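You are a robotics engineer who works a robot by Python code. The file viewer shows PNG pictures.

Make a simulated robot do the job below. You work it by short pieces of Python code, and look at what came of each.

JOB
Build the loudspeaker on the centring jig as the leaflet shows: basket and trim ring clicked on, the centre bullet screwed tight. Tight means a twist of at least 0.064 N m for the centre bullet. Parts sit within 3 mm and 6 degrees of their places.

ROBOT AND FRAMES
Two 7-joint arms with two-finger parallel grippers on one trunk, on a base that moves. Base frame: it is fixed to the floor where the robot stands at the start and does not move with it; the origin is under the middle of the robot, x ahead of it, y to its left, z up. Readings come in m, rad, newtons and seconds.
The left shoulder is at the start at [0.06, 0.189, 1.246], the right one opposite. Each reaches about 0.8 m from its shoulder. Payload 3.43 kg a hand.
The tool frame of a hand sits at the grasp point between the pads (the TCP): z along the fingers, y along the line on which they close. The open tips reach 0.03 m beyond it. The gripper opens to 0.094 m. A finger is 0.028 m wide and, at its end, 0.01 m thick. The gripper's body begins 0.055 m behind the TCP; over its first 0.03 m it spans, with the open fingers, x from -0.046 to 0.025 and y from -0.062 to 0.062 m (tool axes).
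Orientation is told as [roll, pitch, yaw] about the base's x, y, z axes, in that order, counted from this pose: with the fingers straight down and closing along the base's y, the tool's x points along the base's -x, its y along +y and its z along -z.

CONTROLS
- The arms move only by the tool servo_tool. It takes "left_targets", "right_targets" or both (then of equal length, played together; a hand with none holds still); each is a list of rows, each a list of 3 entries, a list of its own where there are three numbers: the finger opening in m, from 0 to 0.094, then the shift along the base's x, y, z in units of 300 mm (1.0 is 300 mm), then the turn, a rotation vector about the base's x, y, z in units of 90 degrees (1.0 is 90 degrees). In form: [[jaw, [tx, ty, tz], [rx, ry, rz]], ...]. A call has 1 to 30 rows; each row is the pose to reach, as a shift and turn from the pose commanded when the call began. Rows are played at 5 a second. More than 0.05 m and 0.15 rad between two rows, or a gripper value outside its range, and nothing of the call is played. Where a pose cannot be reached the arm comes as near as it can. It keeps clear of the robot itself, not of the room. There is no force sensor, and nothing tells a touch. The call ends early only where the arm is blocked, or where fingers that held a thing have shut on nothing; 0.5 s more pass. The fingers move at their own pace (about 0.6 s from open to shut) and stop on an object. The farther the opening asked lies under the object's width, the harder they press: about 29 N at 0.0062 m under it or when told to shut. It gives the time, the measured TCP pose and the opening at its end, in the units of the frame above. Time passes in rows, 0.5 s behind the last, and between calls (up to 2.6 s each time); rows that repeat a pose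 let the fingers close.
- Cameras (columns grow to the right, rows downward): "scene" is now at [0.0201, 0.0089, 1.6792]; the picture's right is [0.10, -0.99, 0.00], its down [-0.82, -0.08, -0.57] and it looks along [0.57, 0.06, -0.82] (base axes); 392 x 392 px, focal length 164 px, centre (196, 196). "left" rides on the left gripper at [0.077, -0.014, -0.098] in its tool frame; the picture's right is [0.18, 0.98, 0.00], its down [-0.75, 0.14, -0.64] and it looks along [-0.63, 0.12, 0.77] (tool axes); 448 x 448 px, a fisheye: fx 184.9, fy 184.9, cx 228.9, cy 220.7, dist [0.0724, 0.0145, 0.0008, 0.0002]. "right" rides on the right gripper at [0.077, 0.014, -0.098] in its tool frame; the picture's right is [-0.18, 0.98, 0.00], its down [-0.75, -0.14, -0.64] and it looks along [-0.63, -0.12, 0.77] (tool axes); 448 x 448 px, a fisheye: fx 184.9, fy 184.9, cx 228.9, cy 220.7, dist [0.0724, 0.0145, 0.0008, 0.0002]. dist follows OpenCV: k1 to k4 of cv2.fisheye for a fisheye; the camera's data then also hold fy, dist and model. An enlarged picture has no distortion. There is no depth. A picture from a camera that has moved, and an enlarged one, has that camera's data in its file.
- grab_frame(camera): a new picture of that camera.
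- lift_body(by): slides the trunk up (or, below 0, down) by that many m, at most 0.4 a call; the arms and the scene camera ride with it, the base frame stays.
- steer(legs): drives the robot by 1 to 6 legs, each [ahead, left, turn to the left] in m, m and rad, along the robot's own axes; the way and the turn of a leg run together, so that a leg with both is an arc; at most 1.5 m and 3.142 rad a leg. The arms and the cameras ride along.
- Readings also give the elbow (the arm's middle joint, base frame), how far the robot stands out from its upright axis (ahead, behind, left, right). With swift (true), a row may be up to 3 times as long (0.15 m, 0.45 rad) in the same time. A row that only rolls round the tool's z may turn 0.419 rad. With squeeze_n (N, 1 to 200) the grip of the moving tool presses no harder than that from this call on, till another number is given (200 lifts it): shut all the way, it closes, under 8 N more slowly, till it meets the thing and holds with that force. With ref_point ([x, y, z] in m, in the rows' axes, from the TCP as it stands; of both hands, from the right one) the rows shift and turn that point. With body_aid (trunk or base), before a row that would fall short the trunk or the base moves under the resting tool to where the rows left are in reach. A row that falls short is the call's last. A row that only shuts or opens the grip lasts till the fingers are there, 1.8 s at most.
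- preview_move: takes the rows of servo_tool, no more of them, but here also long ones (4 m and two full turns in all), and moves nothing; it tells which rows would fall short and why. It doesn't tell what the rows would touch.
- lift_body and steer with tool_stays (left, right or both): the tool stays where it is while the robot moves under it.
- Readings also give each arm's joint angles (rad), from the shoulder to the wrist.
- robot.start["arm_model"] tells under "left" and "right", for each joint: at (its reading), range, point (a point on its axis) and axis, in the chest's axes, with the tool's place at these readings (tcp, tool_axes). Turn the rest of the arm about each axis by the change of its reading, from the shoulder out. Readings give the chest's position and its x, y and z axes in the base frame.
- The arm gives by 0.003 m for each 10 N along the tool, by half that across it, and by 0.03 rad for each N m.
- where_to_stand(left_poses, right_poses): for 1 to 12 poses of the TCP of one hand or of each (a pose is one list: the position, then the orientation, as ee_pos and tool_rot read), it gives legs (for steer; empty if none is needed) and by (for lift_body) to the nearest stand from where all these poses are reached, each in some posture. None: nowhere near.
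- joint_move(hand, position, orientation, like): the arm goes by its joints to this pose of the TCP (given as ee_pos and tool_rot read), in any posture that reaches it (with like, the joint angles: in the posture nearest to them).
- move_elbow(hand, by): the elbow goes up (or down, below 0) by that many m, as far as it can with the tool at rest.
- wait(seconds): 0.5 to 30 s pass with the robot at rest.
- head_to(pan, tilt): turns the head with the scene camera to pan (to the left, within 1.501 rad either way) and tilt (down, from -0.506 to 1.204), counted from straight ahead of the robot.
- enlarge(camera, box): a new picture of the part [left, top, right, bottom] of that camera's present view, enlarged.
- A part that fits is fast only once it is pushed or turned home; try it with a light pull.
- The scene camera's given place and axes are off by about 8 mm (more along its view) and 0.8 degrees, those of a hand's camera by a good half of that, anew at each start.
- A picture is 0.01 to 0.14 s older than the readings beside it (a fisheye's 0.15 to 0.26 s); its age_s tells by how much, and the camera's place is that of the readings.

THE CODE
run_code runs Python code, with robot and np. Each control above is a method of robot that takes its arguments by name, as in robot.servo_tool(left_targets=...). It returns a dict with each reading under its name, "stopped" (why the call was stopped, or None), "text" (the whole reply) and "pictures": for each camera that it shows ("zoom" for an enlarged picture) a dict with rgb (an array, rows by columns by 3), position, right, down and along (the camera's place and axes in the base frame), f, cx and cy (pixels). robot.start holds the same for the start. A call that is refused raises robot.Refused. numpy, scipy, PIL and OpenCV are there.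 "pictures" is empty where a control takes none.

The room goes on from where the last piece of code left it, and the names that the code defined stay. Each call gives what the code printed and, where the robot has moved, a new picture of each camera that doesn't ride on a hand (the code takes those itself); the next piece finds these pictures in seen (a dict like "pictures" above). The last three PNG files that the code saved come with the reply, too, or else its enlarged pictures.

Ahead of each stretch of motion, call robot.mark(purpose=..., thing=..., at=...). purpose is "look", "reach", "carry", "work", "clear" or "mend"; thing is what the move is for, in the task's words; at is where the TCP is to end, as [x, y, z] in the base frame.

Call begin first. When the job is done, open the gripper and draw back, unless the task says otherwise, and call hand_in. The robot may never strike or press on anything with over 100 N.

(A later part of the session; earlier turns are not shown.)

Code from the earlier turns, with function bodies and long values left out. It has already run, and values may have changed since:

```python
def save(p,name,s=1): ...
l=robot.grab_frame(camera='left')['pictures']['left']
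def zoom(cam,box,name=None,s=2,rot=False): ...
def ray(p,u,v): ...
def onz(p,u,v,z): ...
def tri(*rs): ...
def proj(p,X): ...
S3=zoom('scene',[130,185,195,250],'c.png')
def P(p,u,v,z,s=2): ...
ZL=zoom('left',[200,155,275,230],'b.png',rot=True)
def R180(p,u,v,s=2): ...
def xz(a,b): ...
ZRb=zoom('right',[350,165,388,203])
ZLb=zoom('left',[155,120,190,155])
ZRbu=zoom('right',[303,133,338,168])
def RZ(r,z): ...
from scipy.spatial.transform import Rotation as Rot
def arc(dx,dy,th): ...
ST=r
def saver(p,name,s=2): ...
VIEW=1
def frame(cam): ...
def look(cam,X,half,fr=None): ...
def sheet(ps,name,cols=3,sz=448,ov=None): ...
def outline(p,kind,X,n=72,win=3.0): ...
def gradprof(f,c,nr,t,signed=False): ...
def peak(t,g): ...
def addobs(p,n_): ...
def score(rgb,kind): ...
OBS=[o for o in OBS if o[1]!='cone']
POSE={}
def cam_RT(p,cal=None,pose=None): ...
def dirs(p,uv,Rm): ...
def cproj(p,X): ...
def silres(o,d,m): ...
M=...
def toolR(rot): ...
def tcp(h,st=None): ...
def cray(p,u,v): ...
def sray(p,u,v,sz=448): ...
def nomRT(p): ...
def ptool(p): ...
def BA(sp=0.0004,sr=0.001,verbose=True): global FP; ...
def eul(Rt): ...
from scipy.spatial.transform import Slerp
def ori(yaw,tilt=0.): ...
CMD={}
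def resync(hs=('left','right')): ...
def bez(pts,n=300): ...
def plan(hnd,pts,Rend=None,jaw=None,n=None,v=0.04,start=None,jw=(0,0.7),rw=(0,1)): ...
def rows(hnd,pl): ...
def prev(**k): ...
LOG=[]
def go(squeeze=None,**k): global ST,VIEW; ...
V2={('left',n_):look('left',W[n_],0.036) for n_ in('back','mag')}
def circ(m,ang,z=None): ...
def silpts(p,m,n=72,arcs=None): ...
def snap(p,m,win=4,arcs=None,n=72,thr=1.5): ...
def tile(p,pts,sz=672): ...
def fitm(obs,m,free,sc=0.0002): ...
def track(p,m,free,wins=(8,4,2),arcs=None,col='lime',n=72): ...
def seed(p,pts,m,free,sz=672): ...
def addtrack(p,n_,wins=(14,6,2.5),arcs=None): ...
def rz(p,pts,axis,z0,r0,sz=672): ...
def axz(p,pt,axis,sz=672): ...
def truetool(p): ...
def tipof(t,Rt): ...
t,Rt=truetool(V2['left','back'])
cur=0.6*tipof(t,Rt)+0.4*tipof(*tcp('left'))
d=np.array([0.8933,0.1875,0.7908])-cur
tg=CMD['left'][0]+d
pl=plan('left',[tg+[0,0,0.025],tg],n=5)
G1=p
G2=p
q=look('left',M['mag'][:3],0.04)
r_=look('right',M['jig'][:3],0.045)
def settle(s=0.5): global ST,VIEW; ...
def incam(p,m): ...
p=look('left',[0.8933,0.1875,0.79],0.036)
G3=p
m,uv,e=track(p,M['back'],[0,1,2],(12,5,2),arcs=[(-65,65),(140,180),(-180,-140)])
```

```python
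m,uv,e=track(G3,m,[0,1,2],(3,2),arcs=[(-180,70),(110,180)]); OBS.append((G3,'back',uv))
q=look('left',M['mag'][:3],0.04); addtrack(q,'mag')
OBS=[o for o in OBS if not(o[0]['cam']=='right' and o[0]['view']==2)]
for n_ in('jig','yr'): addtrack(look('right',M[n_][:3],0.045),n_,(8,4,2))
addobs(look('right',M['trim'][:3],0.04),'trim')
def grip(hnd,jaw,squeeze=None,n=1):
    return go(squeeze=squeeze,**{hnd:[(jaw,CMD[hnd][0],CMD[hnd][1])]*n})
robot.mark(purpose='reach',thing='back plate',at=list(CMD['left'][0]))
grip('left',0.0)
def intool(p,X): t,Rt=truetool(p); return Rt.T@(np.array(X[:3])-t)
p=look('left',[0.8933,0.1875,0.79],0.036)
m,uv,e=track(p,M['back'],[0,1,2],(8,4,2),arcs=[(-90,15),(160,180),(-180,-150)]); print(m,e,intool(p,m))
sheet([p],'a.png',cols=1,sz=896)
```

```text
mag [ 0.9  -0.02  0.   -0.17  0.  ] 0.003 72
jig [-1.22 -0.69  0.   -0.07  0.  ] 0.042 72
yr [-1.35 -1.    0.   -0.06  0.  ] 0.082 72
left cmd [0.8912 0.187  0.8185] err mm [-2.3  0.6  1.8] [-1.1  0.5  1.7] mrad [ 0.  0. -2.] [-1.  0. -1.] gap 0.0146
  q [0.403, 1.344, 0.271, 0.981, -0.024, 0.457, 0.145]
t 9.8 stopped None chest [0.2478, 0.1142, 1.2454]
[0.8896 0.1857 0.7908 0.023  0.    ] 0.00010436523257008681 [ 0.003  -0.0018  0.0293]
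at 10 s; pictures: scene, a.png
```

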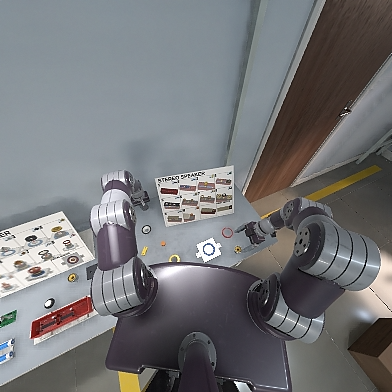

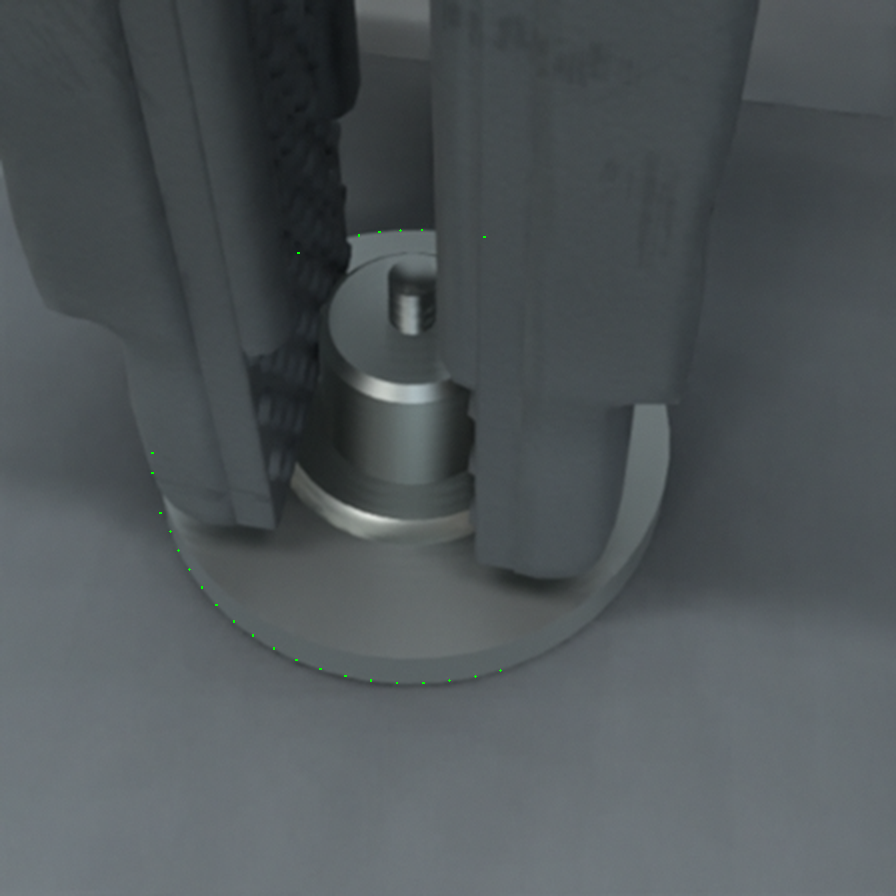

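```python
p['ov']=[]
m=seed(p,[(410,658),(250,617),(560,618),(668,440),(400,230),(650,520),(180,530)],M['back'],[0,1,2],896); m,uv,e=track(p,m,[0,1,2],(2.5,2),arcs=[(-60,85),(168,180),(-180,-172)]); print(m,e,intool(p,m))
INH=intool(p,m)
JIG=np.array([0.4925,-0.0614]); ZJ=0.7938
Rj=ori(-15,5); tg=np.array([JIG[0],JIG[1],ZJ+0.005+0.012])-Rj@INH; tg-= [-0.001,0.0005,0.0005]
s=CMD['left'][0]
pl=plan('left',[s+[0,0,0.11],[0.78,0.22,0.91],[0.60,0.20,0.91],[0.50,-0.03,0.91],tg+[0,0,0.06],tg],Rj,n=20)
print(np.array([x[1] for x in pl])); t_=prev(left=pl); print(t_)
assert t_.startswith('every')
robot.mark(purpose='carry',thing='back plate',at=list(tg))
go(left=pl); settle()
pL=look('left',[*JIG,0.80],0.045); pR=look('right',[*JIG,0.805],0.042)
sheet([pL,pR],'a.png',cols=2,sz=672)
```

```text
[0.8943 0.1874 0.7851 0.023  0.    ] 2.5555826753828614e-05 [-0.0012 -0.      0.0354]
[[ 0.8903  0.1872  0.8326]
 [ 0.8858  0.1883  0.8509]
 [ 0.8735  0.1904  0.8701]
 [ 0.8521  0.1923  0.8857]
 [ 0.8241  0.192   0.896 ]
 [ 0.7925  0.1883  0.9024]
 [ 0.759   0.1807  0.9061]
 [ 0.7249  0.1691  0.9081]
 [ 0.6911  0.1536  0.909 ]
 [ 0.6586  0.1346  0.9091]
 [ 0.6278  0.1128  0.9086]
 [ 0.5994  0.0888  0.9076]
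 [ 0.5738  0.0635  0.906 ]
 [ 0.551   0.0375  0.9037]
 [ 0.5314  0.0119  0.9004]
 [ 0.5149 -0.0125  0.8956]
 [ 0.5019 -0.0347  0.8883]
 [ 0.4932 -0.0519  0.8761]
 [ 0.4898 -0.0597  0.8595]
 [ 0.4894 -0.0608  0.8454]]
every row is in reach
left cmd [ 0.4894 -0.0608  0.8454] err mm [-3.1  0.6  2.1] [-1.5 -0.6  0.5] mrad [ 2. -1.  2.] [ 2. -0.  2.] gap 0.0146
  q [-0.792, 0.466, 1.389, 1.047, -0.382, 0.211, 1.431]
t 14.8 stopped None chest [0.2442, 0.1126, 1.2409]
left err [-3.1  0.7  2. ] [ 2. -1.  2.] gap 0.0146
right err [-2.8 -0.9 -0.4] [ 9. -2.  4.] gap 0.0941
at 15 s; pictures: scene, a.png
```

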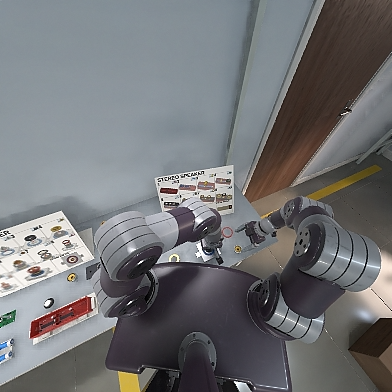

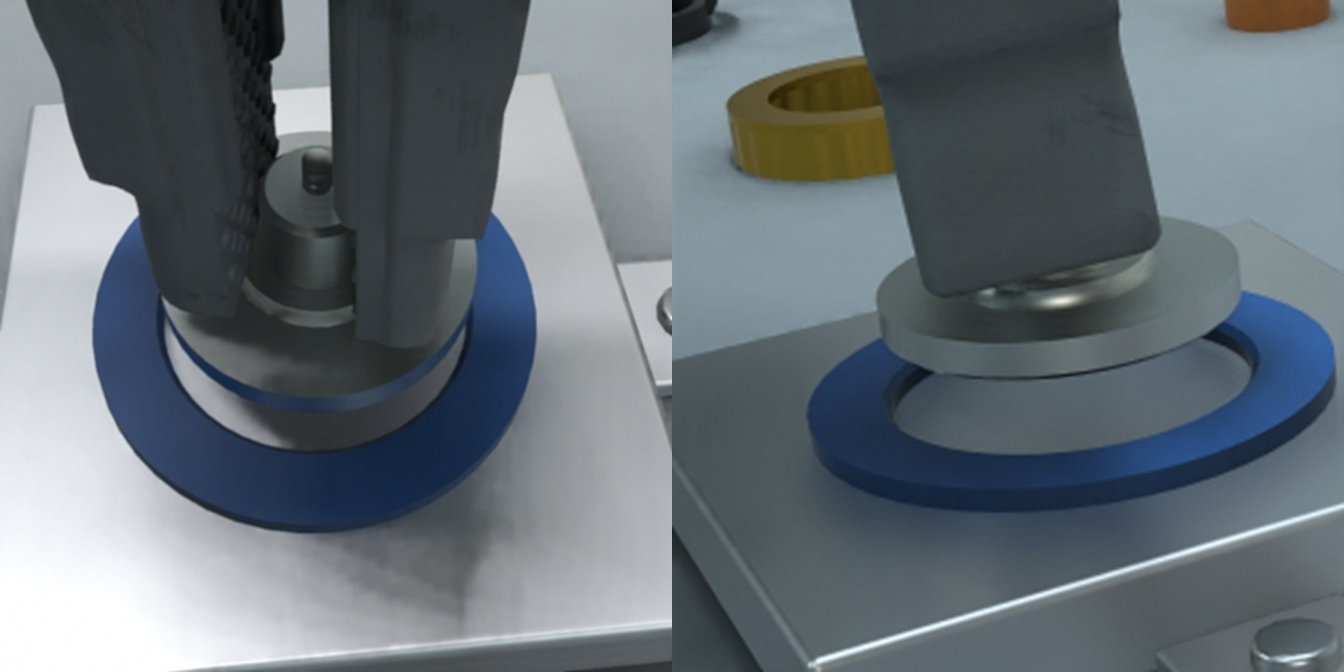

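```python
def relpos(pL,jL,mL,pR,jR,mR):
    rs=[]
    for p,j,m in((pL,jL,mL),(pR,jR,mR)):
        o,_=cam_RT(p); d=m[:3]-o; rs.append((o-j[:3],d/np.linalg.norm(d)))
        print(p['cam'],'ref',j[:3],'single view rel mm',((m[:3]-j[:3])*1000).round(2))
    X,e=tri(*rs); print('triangulated rel mm',(X*1000).round(2),'miss',np.round(np.array(e)*1000,2)); return X
jL=seed(pL,[(93,330),(536,320),(310,532),(140,215),(492,215),(150,462),(475,465)],M['jig'],[0,1,2]); jL,uvj,e=track(pL,jL,[0,1,2],(3,2),arcs=[(-115,115)]); print(e)
mL=seed(pL,[(315,398),(220,365),(420,360),(476,250),(315,131),(170,305),(465,303)],[*JIG,.81,.023,0],[0,1,2]); mL,uv,e=track(pL,mL,[0,1,2],(2.5,2),arcs=[(-60,85),(168,180),(-180,-172)]); print(e,intool(pL,mL))
jR,uvr,e=track(pR,M['jig'],[0,1,2],(12,5,2),arcs=[(-110,120)]); print(e)
mR=seed(pR,[(878,300),(1030,376),(1242,295),(1200,225),(1140,360),(920,364),(900,270)],[*JIG,.81,.023,.005],[0,1,2]); mR,uv,e=track(pR,mR,[0,1,2,4],(2.5,2),arcs=[(-120,135)]); print(e,mR)
X=relpos(pL,jL,mL,pR,jR,mR)
OBS.append((pL,'jig',uvj)); OBS.append((pR,'jig',uvr))
sheet([pL,pR],'a.png',cols=2,sz=672)
```

```text
2.128174444315789e-05
2.0052183579855748e-05 [-0.0015 -0.0001  0.036 ]
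2.3666158787814806e-05
4.35232271349794e-05 [ 0.4908 -0.0599  0.8108  0.023   0.0046]
left ref [ 0.4926 -0.0618  0.7961] single view rel mm [-0.21 -0.57 14.03]
right ref [ 0.4908 -0.06    0.7969] single view rel mm [-0.04  0.13 13.96]
triangulated rel mm [-0.3  -0.57 14.2 ] miss [0.03 0.03]
at 15 s; pictures: a.png
```

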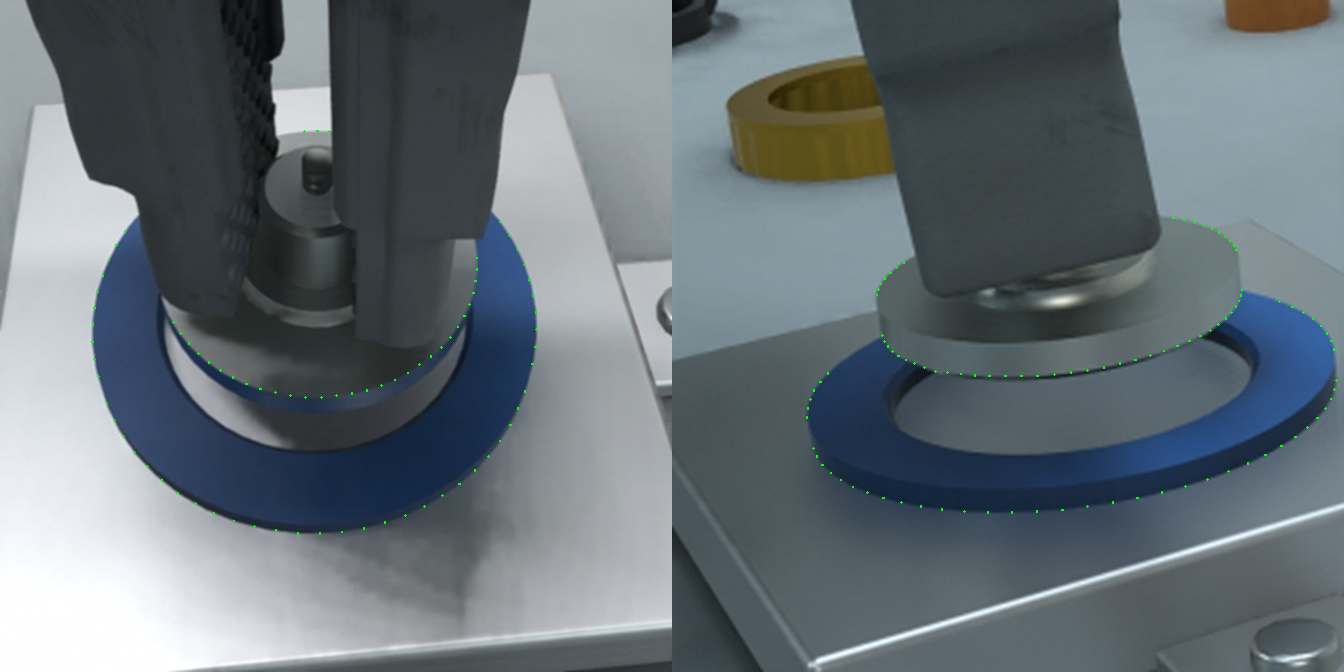

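```python
def lower(hnd,d,n=4,Rend=None):
    s=CMD[hnd][0]; d=np.array(d,float); tg=s+d
    return plan(hnd,[s+[d[0],d[1],d[2]*0.15],s+[d[0],d[1],d[2]*0.3],tg],Rend,n=n,rw=(0,0.5))
pl=lower('left',[0.0003,0.00057,-0.0127])
robot.mark(purpose='carry',thing='back plate',at=list(pl[-1][1]))
go(left=pl); settle()
pL=look('left',[*JIG,0.80],0.045); pR=look('right',[*JIG,0.805],0.044)
jL,uvj,e=track(pL,jL,[0,1,2],(8,4,2),arcs=[(-115,115)]); print(e)
mL,uv,e=track(pL,[*jL[:2],jL[2]+0.0018,.023,0],[0,1,2],(3,2),arcs=[(-60,85),(168,180),(-180,-172)]); print(e,intool(pL,mL))
jR,uvr,e=track(pR,jR,[0,1,2],(6,3,2),arcs=[(-110,120)]); print(e)
mR,uv,e=track(pR,[*jR[:2],jR[2]+0.0018,.023,0],[0,1,2],(3,2),arcs=[(-120,135)]); print(e,mR)
X=relpos(pL,jL,mL,pR,jR,mR)
sheet([pL,pR],'a.png',cols=2,sz=672)
```

```text
left cmd [ 0.4897 -0.0602  0.8327] err mm [-2.4  0.6  2.1] [-1.3 -0.6  0.8] mrad [ 4. -2.  2.] [ 2. -0.  0.] gap 0.0146
  q [-0.789, 0.513, 1.395, 1.002, -0.398, 0.204, 1.447]
t 16.5 stopped None chest [0.2442, 0.1127, 1.2409]
left err [-2.5  0.5  2.2] [ 2. -1.  2.] gap 0.0146
right err [-2.8 -0.9 -0.3] [ 9. -2.  4.] gap 0.0941
1.886048795913392e-05
1.3207383155109526e-05 [-0.0011 -0.0001  0.0351]
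2.893074231765519e-05
5.978135514556927e-05 [ 0.4911 -0.061   0.7992  0.023   0.    ]
left ref [ 0.492  -0.0619  0.796 ] single view rel mm [ 0.15 -0.08  2.72]
right ref [ 0.4911 -0.0592  0.7965] single view rel mm [-0.01 -1.77  2.73]
triangulated rel mm [ 0.57 -0.1   2.06] miss [0.03 0.03]
at 17 s; pictures: scene, a.png
```

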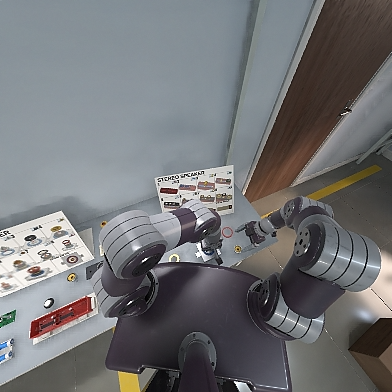

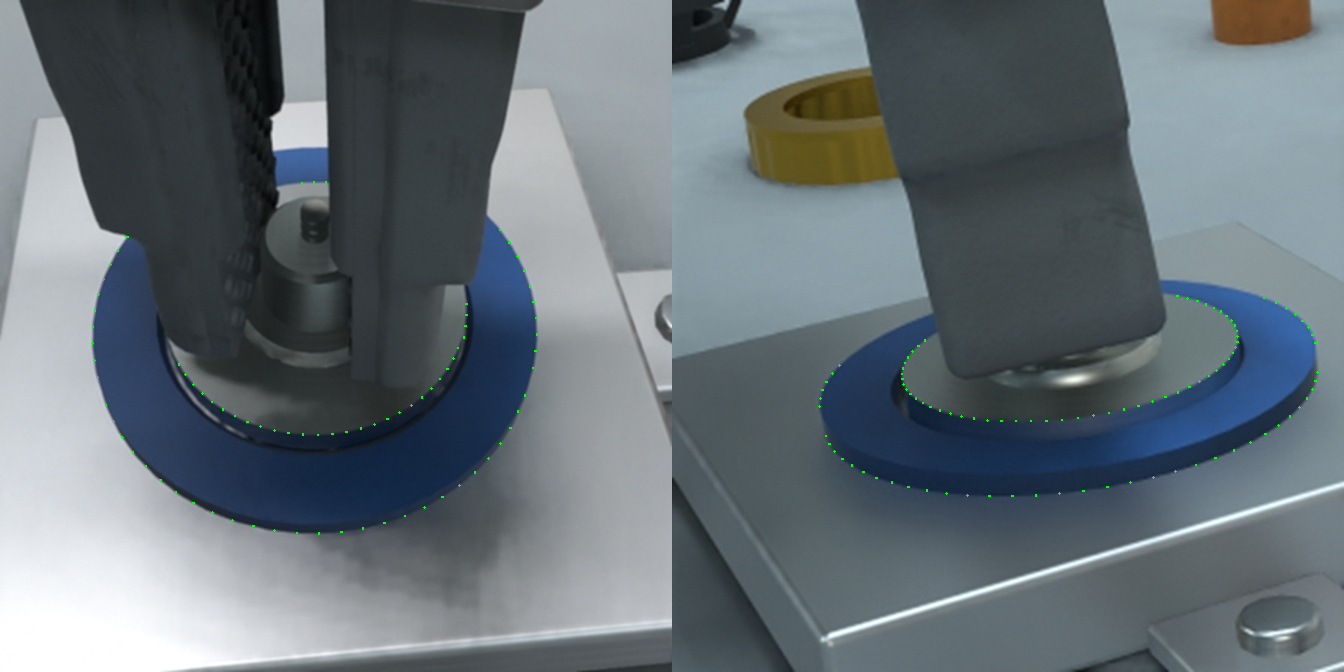

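```python
CJ={'back':(CMD['left'],intool(pL,mL))}
s=CMD['left'][0]
robot.mark(purpose='clear',thing='back plate',at=list(s))
grip('left',0.068)
tg=np.array([0.852,0.309,0.829])
pl=plan('left',[s+[0,0,0.09],[0.51,0.0,0.91],[0.62,0.24,0.91],[0.80,0.30,0.90],tg+[0,0,0.06],tg],ori(0,0),n=19)
t_=prev(left=pl); print(t_); assert t_.startswith('every')
robot.mark(purpose='reach',thing='magnet',at=list(tg))
go(left=pl); settle()
pL=look('left',M['mag'][:3],0.042); addtrack(pL,'mag',arcs=[(-180,60),(130,180)])
pC=look('left',[0.88,0.432,0.79],0.03)
pR=look('right',[*JIG,0.805],0.044)
jR,uvr,e=track(pR,jR,[0,1,2],(10,4,2),arcs=[(-140,140)]); print(e); OBS.append((pR,'jig',uvr))
mR,uv,e=track(pR,[*jR[:2],jR[2]+0.0018,.023,0],[0,1,2],(3,2),arcs=[(-120,135)]); print(e,mR-jR)
sheet([pL,pC,pR],'a.png')
BA(0.0006,0.0015)
```

```text
left cmd [ 0.4897 -0.0602  0.8327] err mm [-2.8  0.4  1. ] [-2.7 -1.2  1.2] mrad [ 7.  0. -2.] [ 6. -0. -0.] gap 0.0678
  q [-0.791, 0.522, 1.386, 1.004, -0.389, 0.206, 1.436]
t 17.7 stopped None chest [0.2441, 0.1127, 1.2409]
left hand would fall short: row 14, 15, 16, 17, 18, 19 (row 14: the arm can't take that pose from this posture; short by 0.038 m and 0.017 rad; another posture of the arm reaches the last pose; with body_aid the robot looks for a place from which the rows are in reach)
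Traceback (most recent call last):
  File "code30", line 7, in <module>
    t_=prev(left=pl); print(t_); assert t_.startswith('every')
                                        ~~~~~~~~~~~~~^^^^^^^^^
AssertionError
at 18 s; pictures: scene
```

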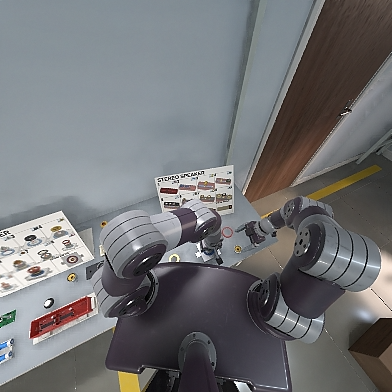

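```python
def plan2(hnd,pts,keys,**k):
    pl=plan(hnd,pts,keys[-1][1],**k); n=len(pl)
    sl=Slerp([0]+[a for a,_ in keys],Rot.from_matrix([CMD[hnd][1]]+[b for _,b in keys]))
    return [(j,p,sl(min((i+1)/n,keys[-1][0])).as_matrix()) for i,(j,p,_) in enumerate(pl)]
pts=[s+[0,0,0.09],[0.51,0.0,0.91],[0.62,0.24,0.91],[0.80,0.30,0.90],tg+[0,0,0.06],tg]
pts2=[s+[0,0,0.09],[0.54,-0.02,0.91],[0.66,0.20,0.91],[0.80,0.30,0.90],tg+[0,0,0.06],tg]
for nm,pp in(('a',pts),('b',pts2)):
    for keys in ([(1,ori(0,0))],[(0.25,ori(-12,0)),(1,ori(0,0))],[(0.6,ori(0,5)),(1,ori(0,0))]):
        pl=plan2('left',pp,keys,n=19); print(nm,len(keys),keys[0][0],prev(left=pl)[:150])
print(np.array([x[1] for x in pl]))
```

```text
a 1 1 every row is in reach
a 2 0.25 every row is in reach
a 2 0.6 left hand would fall short: row 14, 15, 16, 17, 18, 19 (row 14: the arm can't take that pose from this posture; short by 0.013 m and 0.0 rad; another 
b 1 1 every row is in reach
b 2 0.25 every row is in reach
b 2 0.6 every row is in reach
[[ 0.4904 -0.0595  0.848 ]
 [ 0.4948 -0.055   0.8675]
 [ 0.5064 -0.0415  0.8849]
 [ 0.5234 -0.0203  0.8954]
 [ 0.5432  0.0051  0.9013]
 [ 0.565   0.0329  0.9044]
 [ 0.5884  0.0624  0.9059]
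 [ 0.6132  0.0928  0.9063]
 [ 0.639   0.1235  0.9057]
 [ 0.6657  0.1539  0.9045]
 [ 0.693   0.1833  0.9025]
 [ 0.7204  0.2112  0.8998]
 [ 0.7477  0.237   0.8963]
 [ 0.7743  0.26    0.8915]
 [ 0.7996  0.2796  0.8851]
 [ 0.8226  0.295   0.8758]
 [ 0.841   0.3049  0.8619]
 [ 0.8503  0.3086  0.8442]
 [ 0.852   0.309   0.829 ]]
at 18 s; pictures: scene
```

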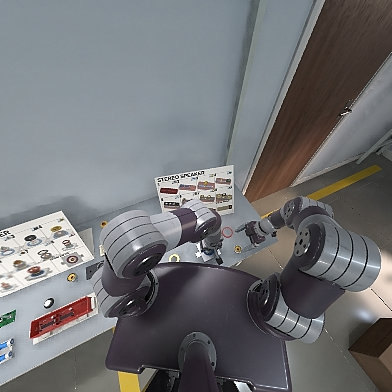

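```python
pl=plan2('left',pts2,[(0.25,ori(-12,0)),(1,ori(0,0))],n=18)
t_=prev(left=pl); print(t_); assert t_.startswith('every')
robot.mark(purpose='reach',thing='magnet',at=list(tg))
go(left=pl); settle()
pL=look('left',M['mag'][:3],0.042); addtrack(pL,'mag',arcs=[(-180,60),(130,180)])
pC=look('left',[0.88,0.432,0.79],0.03)
pR=look('right',[*JIG,0.805],0.044)
jR,uvr,e=track(pR,jR,[0,1,2],(10,4,2),arcs=[(-140,140)]); print(e); OBS.append((pR,'jig',uvr))
mR,uv,e=track(pR,[*jR[:2],jR[2]+0.0018,.023,0],[0,1,2],(3,2),arcs=[(-120,135)]); print(e,mR-jR)
sheet([pL,pC,pR],'a.png')
BA(0.0006,0.0015)
```

```text
every row is in reach
left cmd [0.852 0.309 0.829] err mm [-1.2 -2.1  1.4] [-1.1 -1.8  1.1] mrad [ 3. -2.  2.] [ 3. -1.  1.] gap 0.0678
  q [0.658, 1.079, 0.73, 0.766, -0.005, 0.564, -0.124]
t 22.4 stopped None chest [0.247, 0.115, 1.2408]
left err [-1.2 -1.9  1.4] [ 3. -2.  2.] gap 0.0678
right err [-0.6  1.3 -0.2] [8. 1. 5.] gap 0.0941
mag [ 0.32  0.14  0.   -0.05  0.  ] 0.022 59
4.190458646517736e-05
2.130614350110034e-05 [ 0.0003 -0.0015  0.0023 -0.011  -0.0031]
finger [0.0139 0.0483 0.0301]
left [-4.2  1.4  0.2  4.9  2.9  9.3] +- [0.2 0.4 0.6 1.6 1.3 1.1]
right [ 5.4 -1.7  2.7 -4.7  9.1  3.9] +- [0.2 0.3 0.6 1.  1.1 0.9]
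scene [-6.6 -7.5  6.9 -1.2  2.1 -5.7] +- [2.7 2.5 1.5 2.6 2.8 1.9]
('left', 0) [-0.22  1.14  0.    1.29 -0.41 -0.45]
('left', 1) [-0.53  0.29  0.73  1.28  0.42  0.63]
('left', 2) [ 0.64 -0.47 -1.3  -1.9  -0.15 -0.16]
('left', 4) [-0.55 -0.64  0.27  0.21  0.58 -0.23]
('left', 7) [-0.18  0.31  0.37  0.26 -0.09  0.17]
('left', 12) [-0.    0.28 -0.12  0.22  0.12  0.13]
('right', 0) [ 0.68 -0.55 -0.4  -0.82 -0.51  0.17]
('right', 1) [-2.05 -0.27  0.23  0.52  1.03 -0.19]
('right', 4) [ 0.58  0.6   0.26  0.2  -0.12  0.51]
('right', 7) [ 0.73 -0.43 -0.01 -0.15 -0.27 -1.49]
('right', 12) [ 0.84 -0.3  -0.02  0.18 -0.6  -1.59]
('scene', 0) [ 0.04  0.04  0.02 -0.09  0.03  0.03]
('scene', 1) [ 0.02 -0.   -0.03  0.02 -0.03  0.01]
back [ 0.8935  0.1877  0.7858  0.023  -0.    ] [0.5 0.4 0.8 0.1 0.1]
cone [0.7399 0.2145 0.7911 0.0209 0.    ] [0.4 0.3 0.7 0.1 0.1]
jig [ 0.4919 -0.0614  0.7973  0.034   0.0031] [0.3 0.3 0.5 0.  0.1]
mag [0.8512 0.3099 0.7906 0.025  0.0097] [0.5 0.4 0.8 0.1 0.2]
trim [ 0.5356 -0.2036  0.7891  0.0302  0.0089] [0.3 0.4 0.5 0.1 0.1]
yr [ 0.5168  0.1246  0.7918  0.026  -0.0114] [0.4 0.3 0.6 0.1 0.1]
at 23 s; pictures: scene, a.png
```

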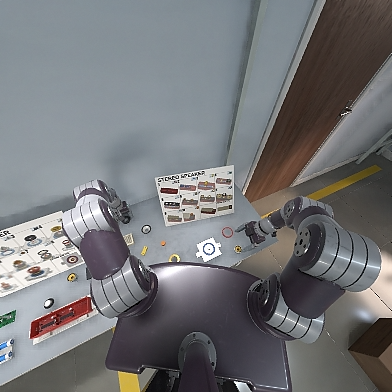

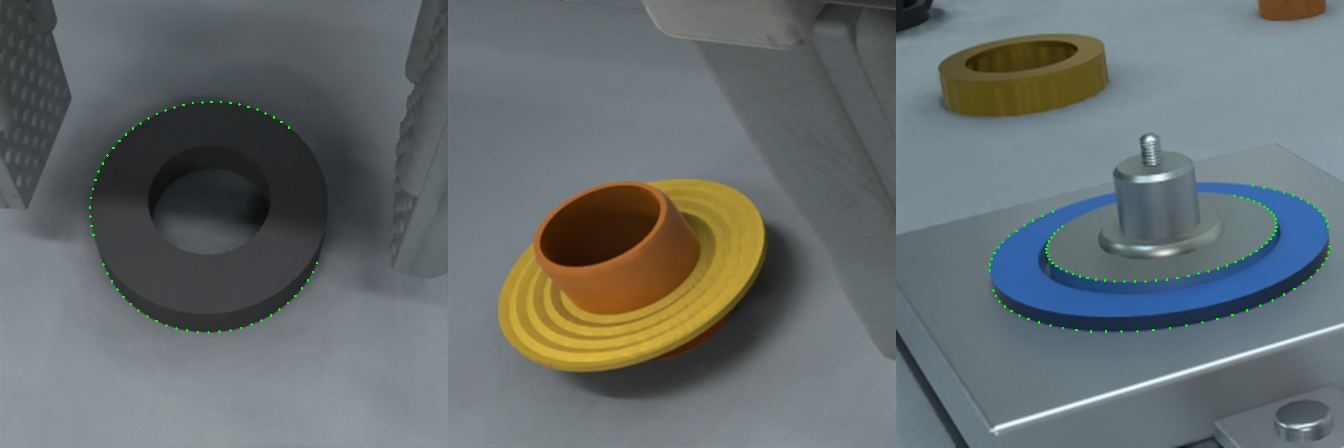

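```python
PC12=pC
def descend(hnd,p,target,n=3):
    t,Rt=truetool(p); d=np.array(target)-tipof(t,Rt); print('d mm',(d*1000).round(1)); return lower(hnd,d,n)
m=M['mag']
pl=descend('left',pL,[m[0],m[1],m[2]-0.008])
pl+=[pl[-1],(0.0,)+pl[-1][1:]]
robot.mark(purpose='reach',thing='magnet',at=list(pl[-1][1]))
go(left=pl)
pL=look('left',M['mag'][:3],0.042)
m,uv,e=track(pL,M['mag'],[0,1,2],(8,4,2),arcs=[(-180,-135),(-65,50),(150,180)]); INH=intool(pL,m); print(m,e,INH)
sheet([pL],'a.png',cols=1,sz=672)
```

```text
d mm [  0.3   2.2 -17.4]
left cmd [0.8523 0.3112 0.8116] err mm [-2.6 -0.1  1. ] [-0.8  0.7  1.2] mrad [1. 0. 2.] [3. 2. 1.] gap 0.0485
  q [0.663, 1.148, 0.702, 0.724, -0.003, 0.565, -0.131]
t 24.8 stopped None chest [0.2471, 0.1152, 1.2409]
[0.8515 0.3118 0.7903 0.025  0.0097] 1.860500421177816e-05 [-0.0001 -0.0002  0.0225]
at 25 s; pictures: scene, a.png
```

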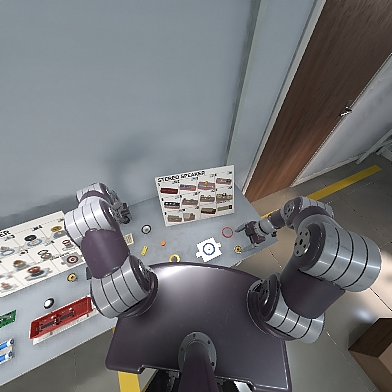

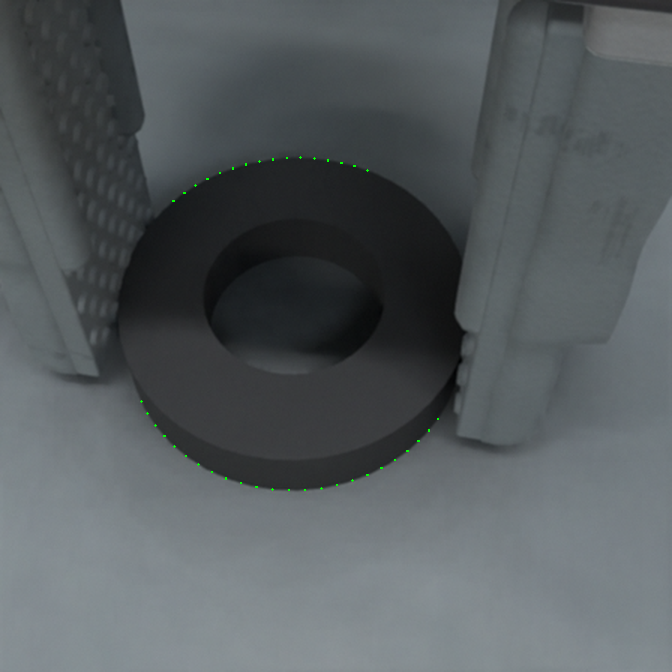

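```python
JIG=np.array(M['jig'][:2]); ZT=M['jig'][2]
Rj=ori(-15,0); tg=np.array([JIG[0],JIG[1],ZT+0.002+0.010+0.015])-Rj@INH-[-0.0015,0,0.001]
s=CMD['left'][0]
pl=plan('left',[s+[0,0,0.10],[0.78,0.29,0.90],[0.64,0.20,0.91],[0.51,-0.04,0.91],tg+[0,0,0.07],tg],Rj,n=19)
print(np.array([x[1] for x in pl])[-4:]); t_=prev(left=pl); print(t_)
assert t_.startswith('every')
robot.mark(purpose='carry',thing='magnet',at=list(tg))
go(left=pl); settle()
pL=look('left',[*JIG,0.81],0.048); pR=look('right',[*JIG,0.81],0.044)
def inhand(p,inh,m): t,Rt=truetool(p); return np.r_[t+Rt@inh,m[3:]]
jL,uvj,e=track(pL,M['jig'],[0,1],(14,6),arcs=[(-95,95)]);pL['ov']=[]; jL,uvj,e=track(pL,jL,[0,1,2],(5,2),arcs=[(-95,95)]); print(e)
mL,uv,e=track(pL,inhand(pL,INH,M['mag']),[0,1,2],(4,2),arcs=[(-180,-135),(-65,50),(150,180)]); print(e,intool(pL,mL))
jR,uvr,e=track(pR,jR,[0,1,2],(12,5,2),arcs=[(-130,130)]); print(e)
mR,uv,e=track(pR,np.r_[jR[:3]+mL[:3]-jL[:3],mL[3:]],[0,1,2],(8,4,2),arcs=[(-130,135)]); print(e,mR)
X=relpos(pL,jL,mL,pR,jR,mR)
sheet([pL,pR],'a.png',cols=2,sz=672)
```

```text
[[ 0.5104 -0.0348  0.8931]
 [ 0.4985 -0.0533  0.8802]
 [ 0.4939 -0.0604  0.8614]
 [ 0.4934 -0.0613  0.8459]]
every row is in reach
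left cmd [ 0.4934 -0.0613  0.8459] err mm [0.1 0.5 1.1] [-1.1 -0.   1.4] mrad [ 1. -2.  2.] [ 2. -0.  2.] gap 0.0485
  q [-0.728, 0.576, 1.185, 1.178, -0.009, 0.201, 1.004]
t 29.6 stopped None chest [0.2452, 0.1141, 1.242]
left err [0.1 0.4 1.1] [ 3. -3.  2.] gap 0.0485
right err [-2.4 -0.4  0.2] [ 9. -2.  4.] gap 0.0941
2.7619380141605254e-05
3.337198930502064e-05 [-0.0002 -0.0002  0.0227]
4.964079569420854e-05
9.466316204215924e-05 [ 0.4924 -0.0639  0.8248  0.025   0.0097]
left ref [ 0.4907 -0.0611  0.7973] single view rel mm [ 1.67 -0.44 27.42]
right ref [ 0.4913 -0.0605  0.7971] single view rel mm [ 1.02 -3.41 27.71]
triangulated rel mm [ 2.06 -0.44 26.76] miss [0.02 0.02]
at 30 s; pictures: scene, a.png
```

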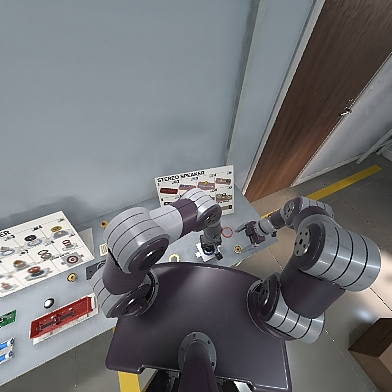

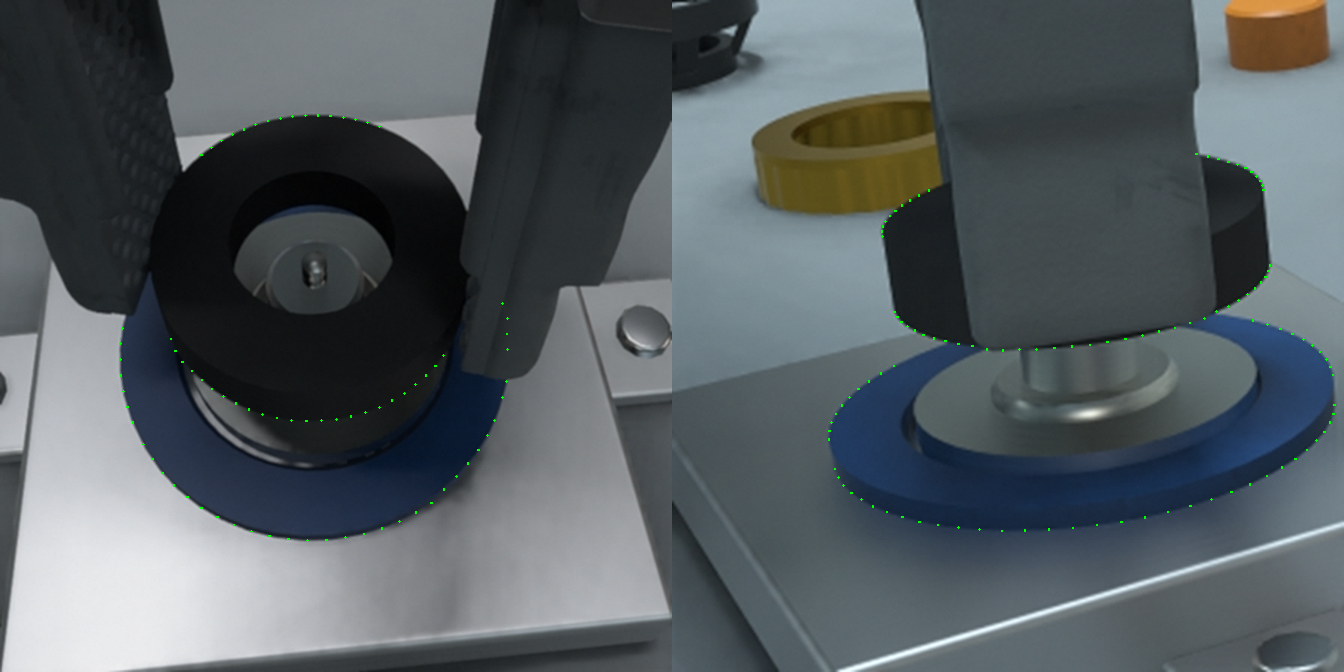

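```python
OBS.append((pL,'jig',uvj))
pl=lower('left',[-0.00145,0.00035,-0.0151])
robot.mark(purpose='carry',thing='magnet',at=list(pl[-1][1]))
go(left=pl); settle()
def measure(model,inh,aL,aR,zc=0.81,jaL=[(-85,70)],jaR=[(-115,115)],half=0.046,wL=(4,2),wR=(8,4,2)):
    global pL,pR,jL,jR,mL,mR
    pL=look('left',[*JIG,zc],half+0.003); pR=look('right',[*JIG,zc],half)
    jL,uvj,e=track(pL,M['jig'],[0,1],(14,6),arcs=jaL);pL['ov']=[]; jL,uvj,e1=track(pL,jL,[0,1,2],(5,2),arcs=jaL,n=120)
    mL,uv,e2=track(pL,inhand(pL,inh,model),[0,1,2],wL,arcs=aL,n=120); print('in hand',intool(pL,mL))
    jR,uvr,e3=track(pR,jR,[0,1,2],(12,5,2),arcs=jaR,n=120)
    mR,uv,e4=track(pR,np.r_[jR[:3]+mL[:3]-jL[:3],mL[3:]],[0,1,2],wR,arcs=aR,n=120); print('fit mm',np.round(np.array([e1,e2,e3,e4])*1000,3))
    X=relpos(pL,jL,mL,pR,jR,mR); sheet([pL,pR],'a.png',cols=2,sz=672); return X
X=measure(M['mag'],INH,[(-180,-135),(-65,50),(150,180)],[(-125,-45),(45,130)])
```

```text
left cmd [ 0.4919 -0.0609  0.8308] err mm [0.6 0.2 1.3] [-0.8 -0.6  1.4] mrad [ 3. -5.  2.] [ 2. -1.  3.] gap 0.0485
  q [-0.733, 0.634, 1.183, 1.141, -0.014, 0.183, 1.016]
t 31.2 stopped None chest [0.2451, 0.1141, 1.242]
left err [0.6 0.3 1.3] [ 1. -4.  2.] gap 0.0485
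right err [-2.4 -0.4  0.2] [ 9. -2.  4.] gap 0.0941
in hand [-0.0001 -0.0002  0.0225]
fit mm [0.047 0.031 0.043 0.089]
left ref [ 0.4921 -0.0612  0.7957] single view rel mm [-1.04 -0.45 13.9 ]
right ref [ 0.4911 -0.0609  0.7974] single view rel mm [-0.81 -2.45 12.61]
triangulated rel mm [ 0.   -0.46 11.94] miss [0.17 0.17]
at 32 s; pictures: scene, a.png
```

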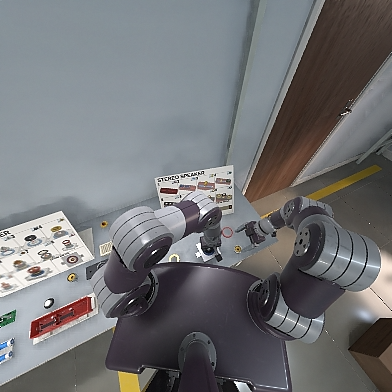

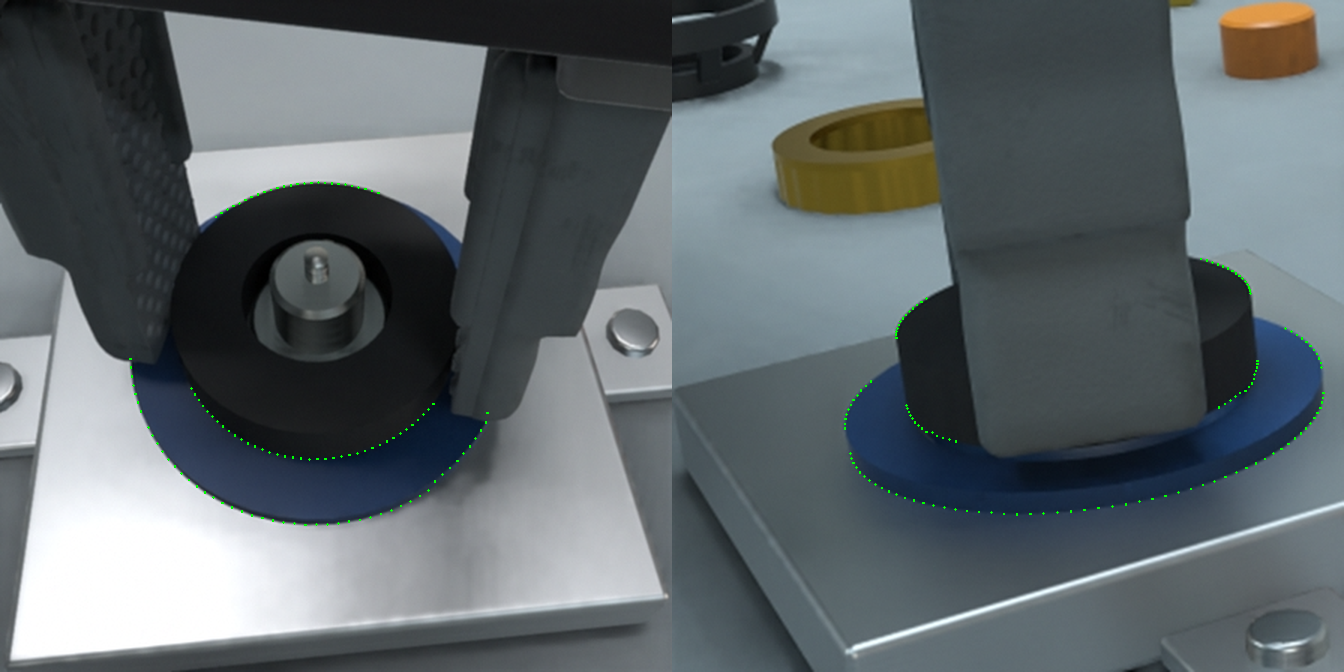

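```python
ZB=0.7808
for p in (l,): p['cam']='left';p['view']=0
def fray(p,u,v):
    o,d=ray(p,u,v); _,Rn=nomRT(p); o2,Rc=cam_RT(p); return o2,Rc@Rn.T@d
print('top',RZ(cray(S3,118/2,296/2),ZB+0.007),'tab',RZ(fray(l,657/2,408/2),ZB),RZ(fray(l,665/2,393/2),ZB),'baffle',RZ(fray(l,510/2,461/2),ZB),RZ(fray(l,578/2,467/2),ZB))
# basket rim, top outer circle
b1=seed(ZL,[(291,435),(611,435),(450,295),(450,574),(340,335),(565,337)],[0.497,0.26,0.80,0.027,0],[0,1,3],896); b1,uv1,e=track(ZL,b1,[0,1,3],(3,2),arcs=[(-180,-95),(95,180)]); print(b1,e)
b2,uv2,e=track(ZRb,b1,[0,1],(15,6,2),arcs=[(-180,-95),(95,180)]); print(b2,e)
bm,e=fitm([(ZL,uv1),(ZRb,uv2)],b1,[0,1,2,3]); print('basket',bm,e)
sheet([ZL,ZRb,ZLb,ZRbu],'a.png',cols=2,sz=672)
s=CMD['left'][0]; tg=np.array([0.504,0.417,0.828])
pl=plan('left',[s+[0,0,0.08],[0.55,0.0,0.90],[0.68,0.24,0.90],[0.56,0.41,0.89],tg+[0,0,0.05],tg],ori(15,0),jaw=0.068,n=18)
print(np.array([x[1] for x in pl])); print(prev(left=pl))
```

```text
top [0.5049 0.4143 0.7878] tab [0.495  0.4845 0.7808] [0.4732 0.4841 0.7808] baffle [0.6079 0.3284 0.7808] [0.6033 0.4209 0.7808]
[0.4972 0.2595 0.8    0.0281 0.    ] 4.18128800253742e-06
[0.4976 0.2614 0.8    0.0281 0.    ] 3.702007212190439e-05
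basket [0.4957 0.2591 0.8026 0.0279 0.    ] 2.1645657700559637e-05
[[ 0.4931 -0.0596  0.8465]
 [ 0.4994 -0.0514  0.8652]
 [ 0.5117 -0.0327  0.8792]
 [ 0.5261 -0.0067  0.8874]
 [ 0.5405  0.0243  0.8922]
 [ 0.5537  0.059   0.8949]
 [ 0.5651  0.0968  0.8961]
 [ 0.5739  0.1367  0.8962]
 [ 0.5796  0.1779  0.8955]
 [ 0.5817  0.2193  0.894 ]
 [ 0.5799  0.2601  0.8917]
 [ 0.5739  0.299   0.8886]
 [ 0.5641  0.3347  0.8844]
 [ 0.5507  0.3659  0.8789]
 [ 0.5348  0.3912  0.8711]
 [ 0.5184  0.4086  0.8597]
 [ 0.5068  0.4161  0.8435]
 [ 0.504   0.417   0.828 ]]
every row is in reach
at 32 s; pictures: scene, a.png
```

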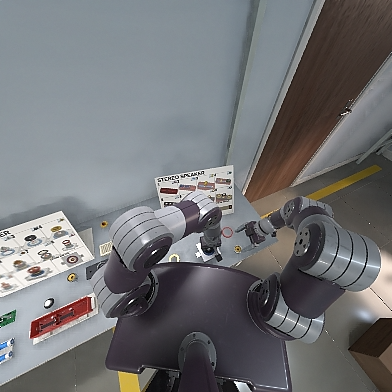

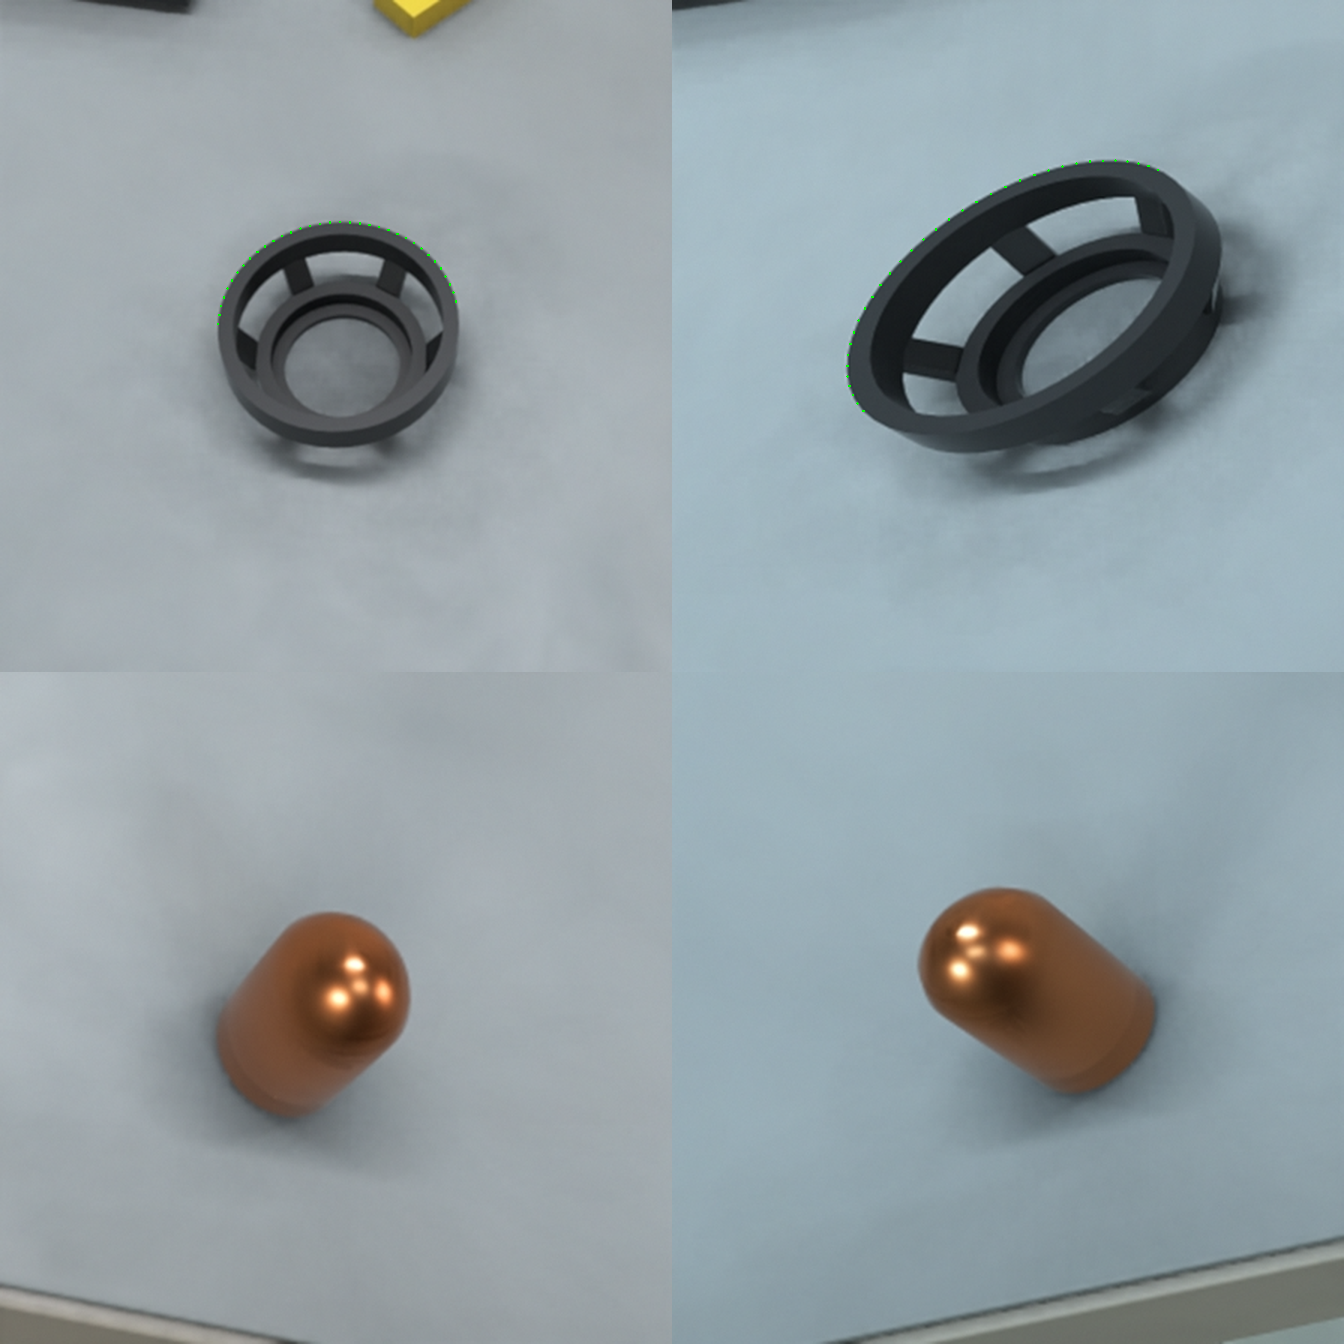

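```python
robot.mark(purpose='clear',thing='magnet',at=list(s))
grip('left',0.066)
tg=np.array([0.505,0.4145,0.828])
pl=plan('left',[s+[0,0,0.09],[0.55,-0.01,0.90],[0.72,0.24,0.90],[0.56,0.42,0.89],tg+[0,0,0.05],tg],ori(15,0),n=18)
t_=prev(left=pl); print(t_); assert t_.startswith('every')
robot.mark(purpose='reach',thing='top plate',at=list(tg))
go(left=pl); settle()
pL=look('left',[0.505,0.4145,0.786],0.04); pR=look('right',[*JIG,0.805],0.044); pR2=look('right',[0.505,0.4145,0.79],0.05)
pR3=look('right',[0.496,0.259,0.79],0.04)
sheet([pL,pR,pR2,pR3],'a.png',cols=2,sz=672)
```

```text
left cmd [ 0.4919 -0.0609  0.8308] err mm [0.3 0.5 1.6] [-1.  -0.3  1.7] mrad [ 3. -3.  2.] [ 2. -1.  4.] gap 0.0663
  q [-0.735, 0.634, 1.183, 1.141, -0.012, 0.183, 1.014]
t 32.3 stopped None chest [0.2451, 0.1142, 1.242]
every row is in reach
left cmd [0.505  0.4145 0.828 ] err mm [-1.7  1.4  2.7] [-1.6  1.3  3.1] mrad [ 1. -2. -2.] [ 2. -2. -3.] gap 0.0663
  q [1.51, 0.293, 1.63, 1.281, 0.003, -0.063, -0.724]
t 37.0 stopped None chest [0.2451, 0.1167, 1.2439]
left err [-1.7  1.5  2.7] [ 2. -3.  0.] gap 0.0663
right err [-3.   2.2  1.5] [ 7. -1.  4.] gap 0.0941
at 38 s; pictures: scene, a.png
```

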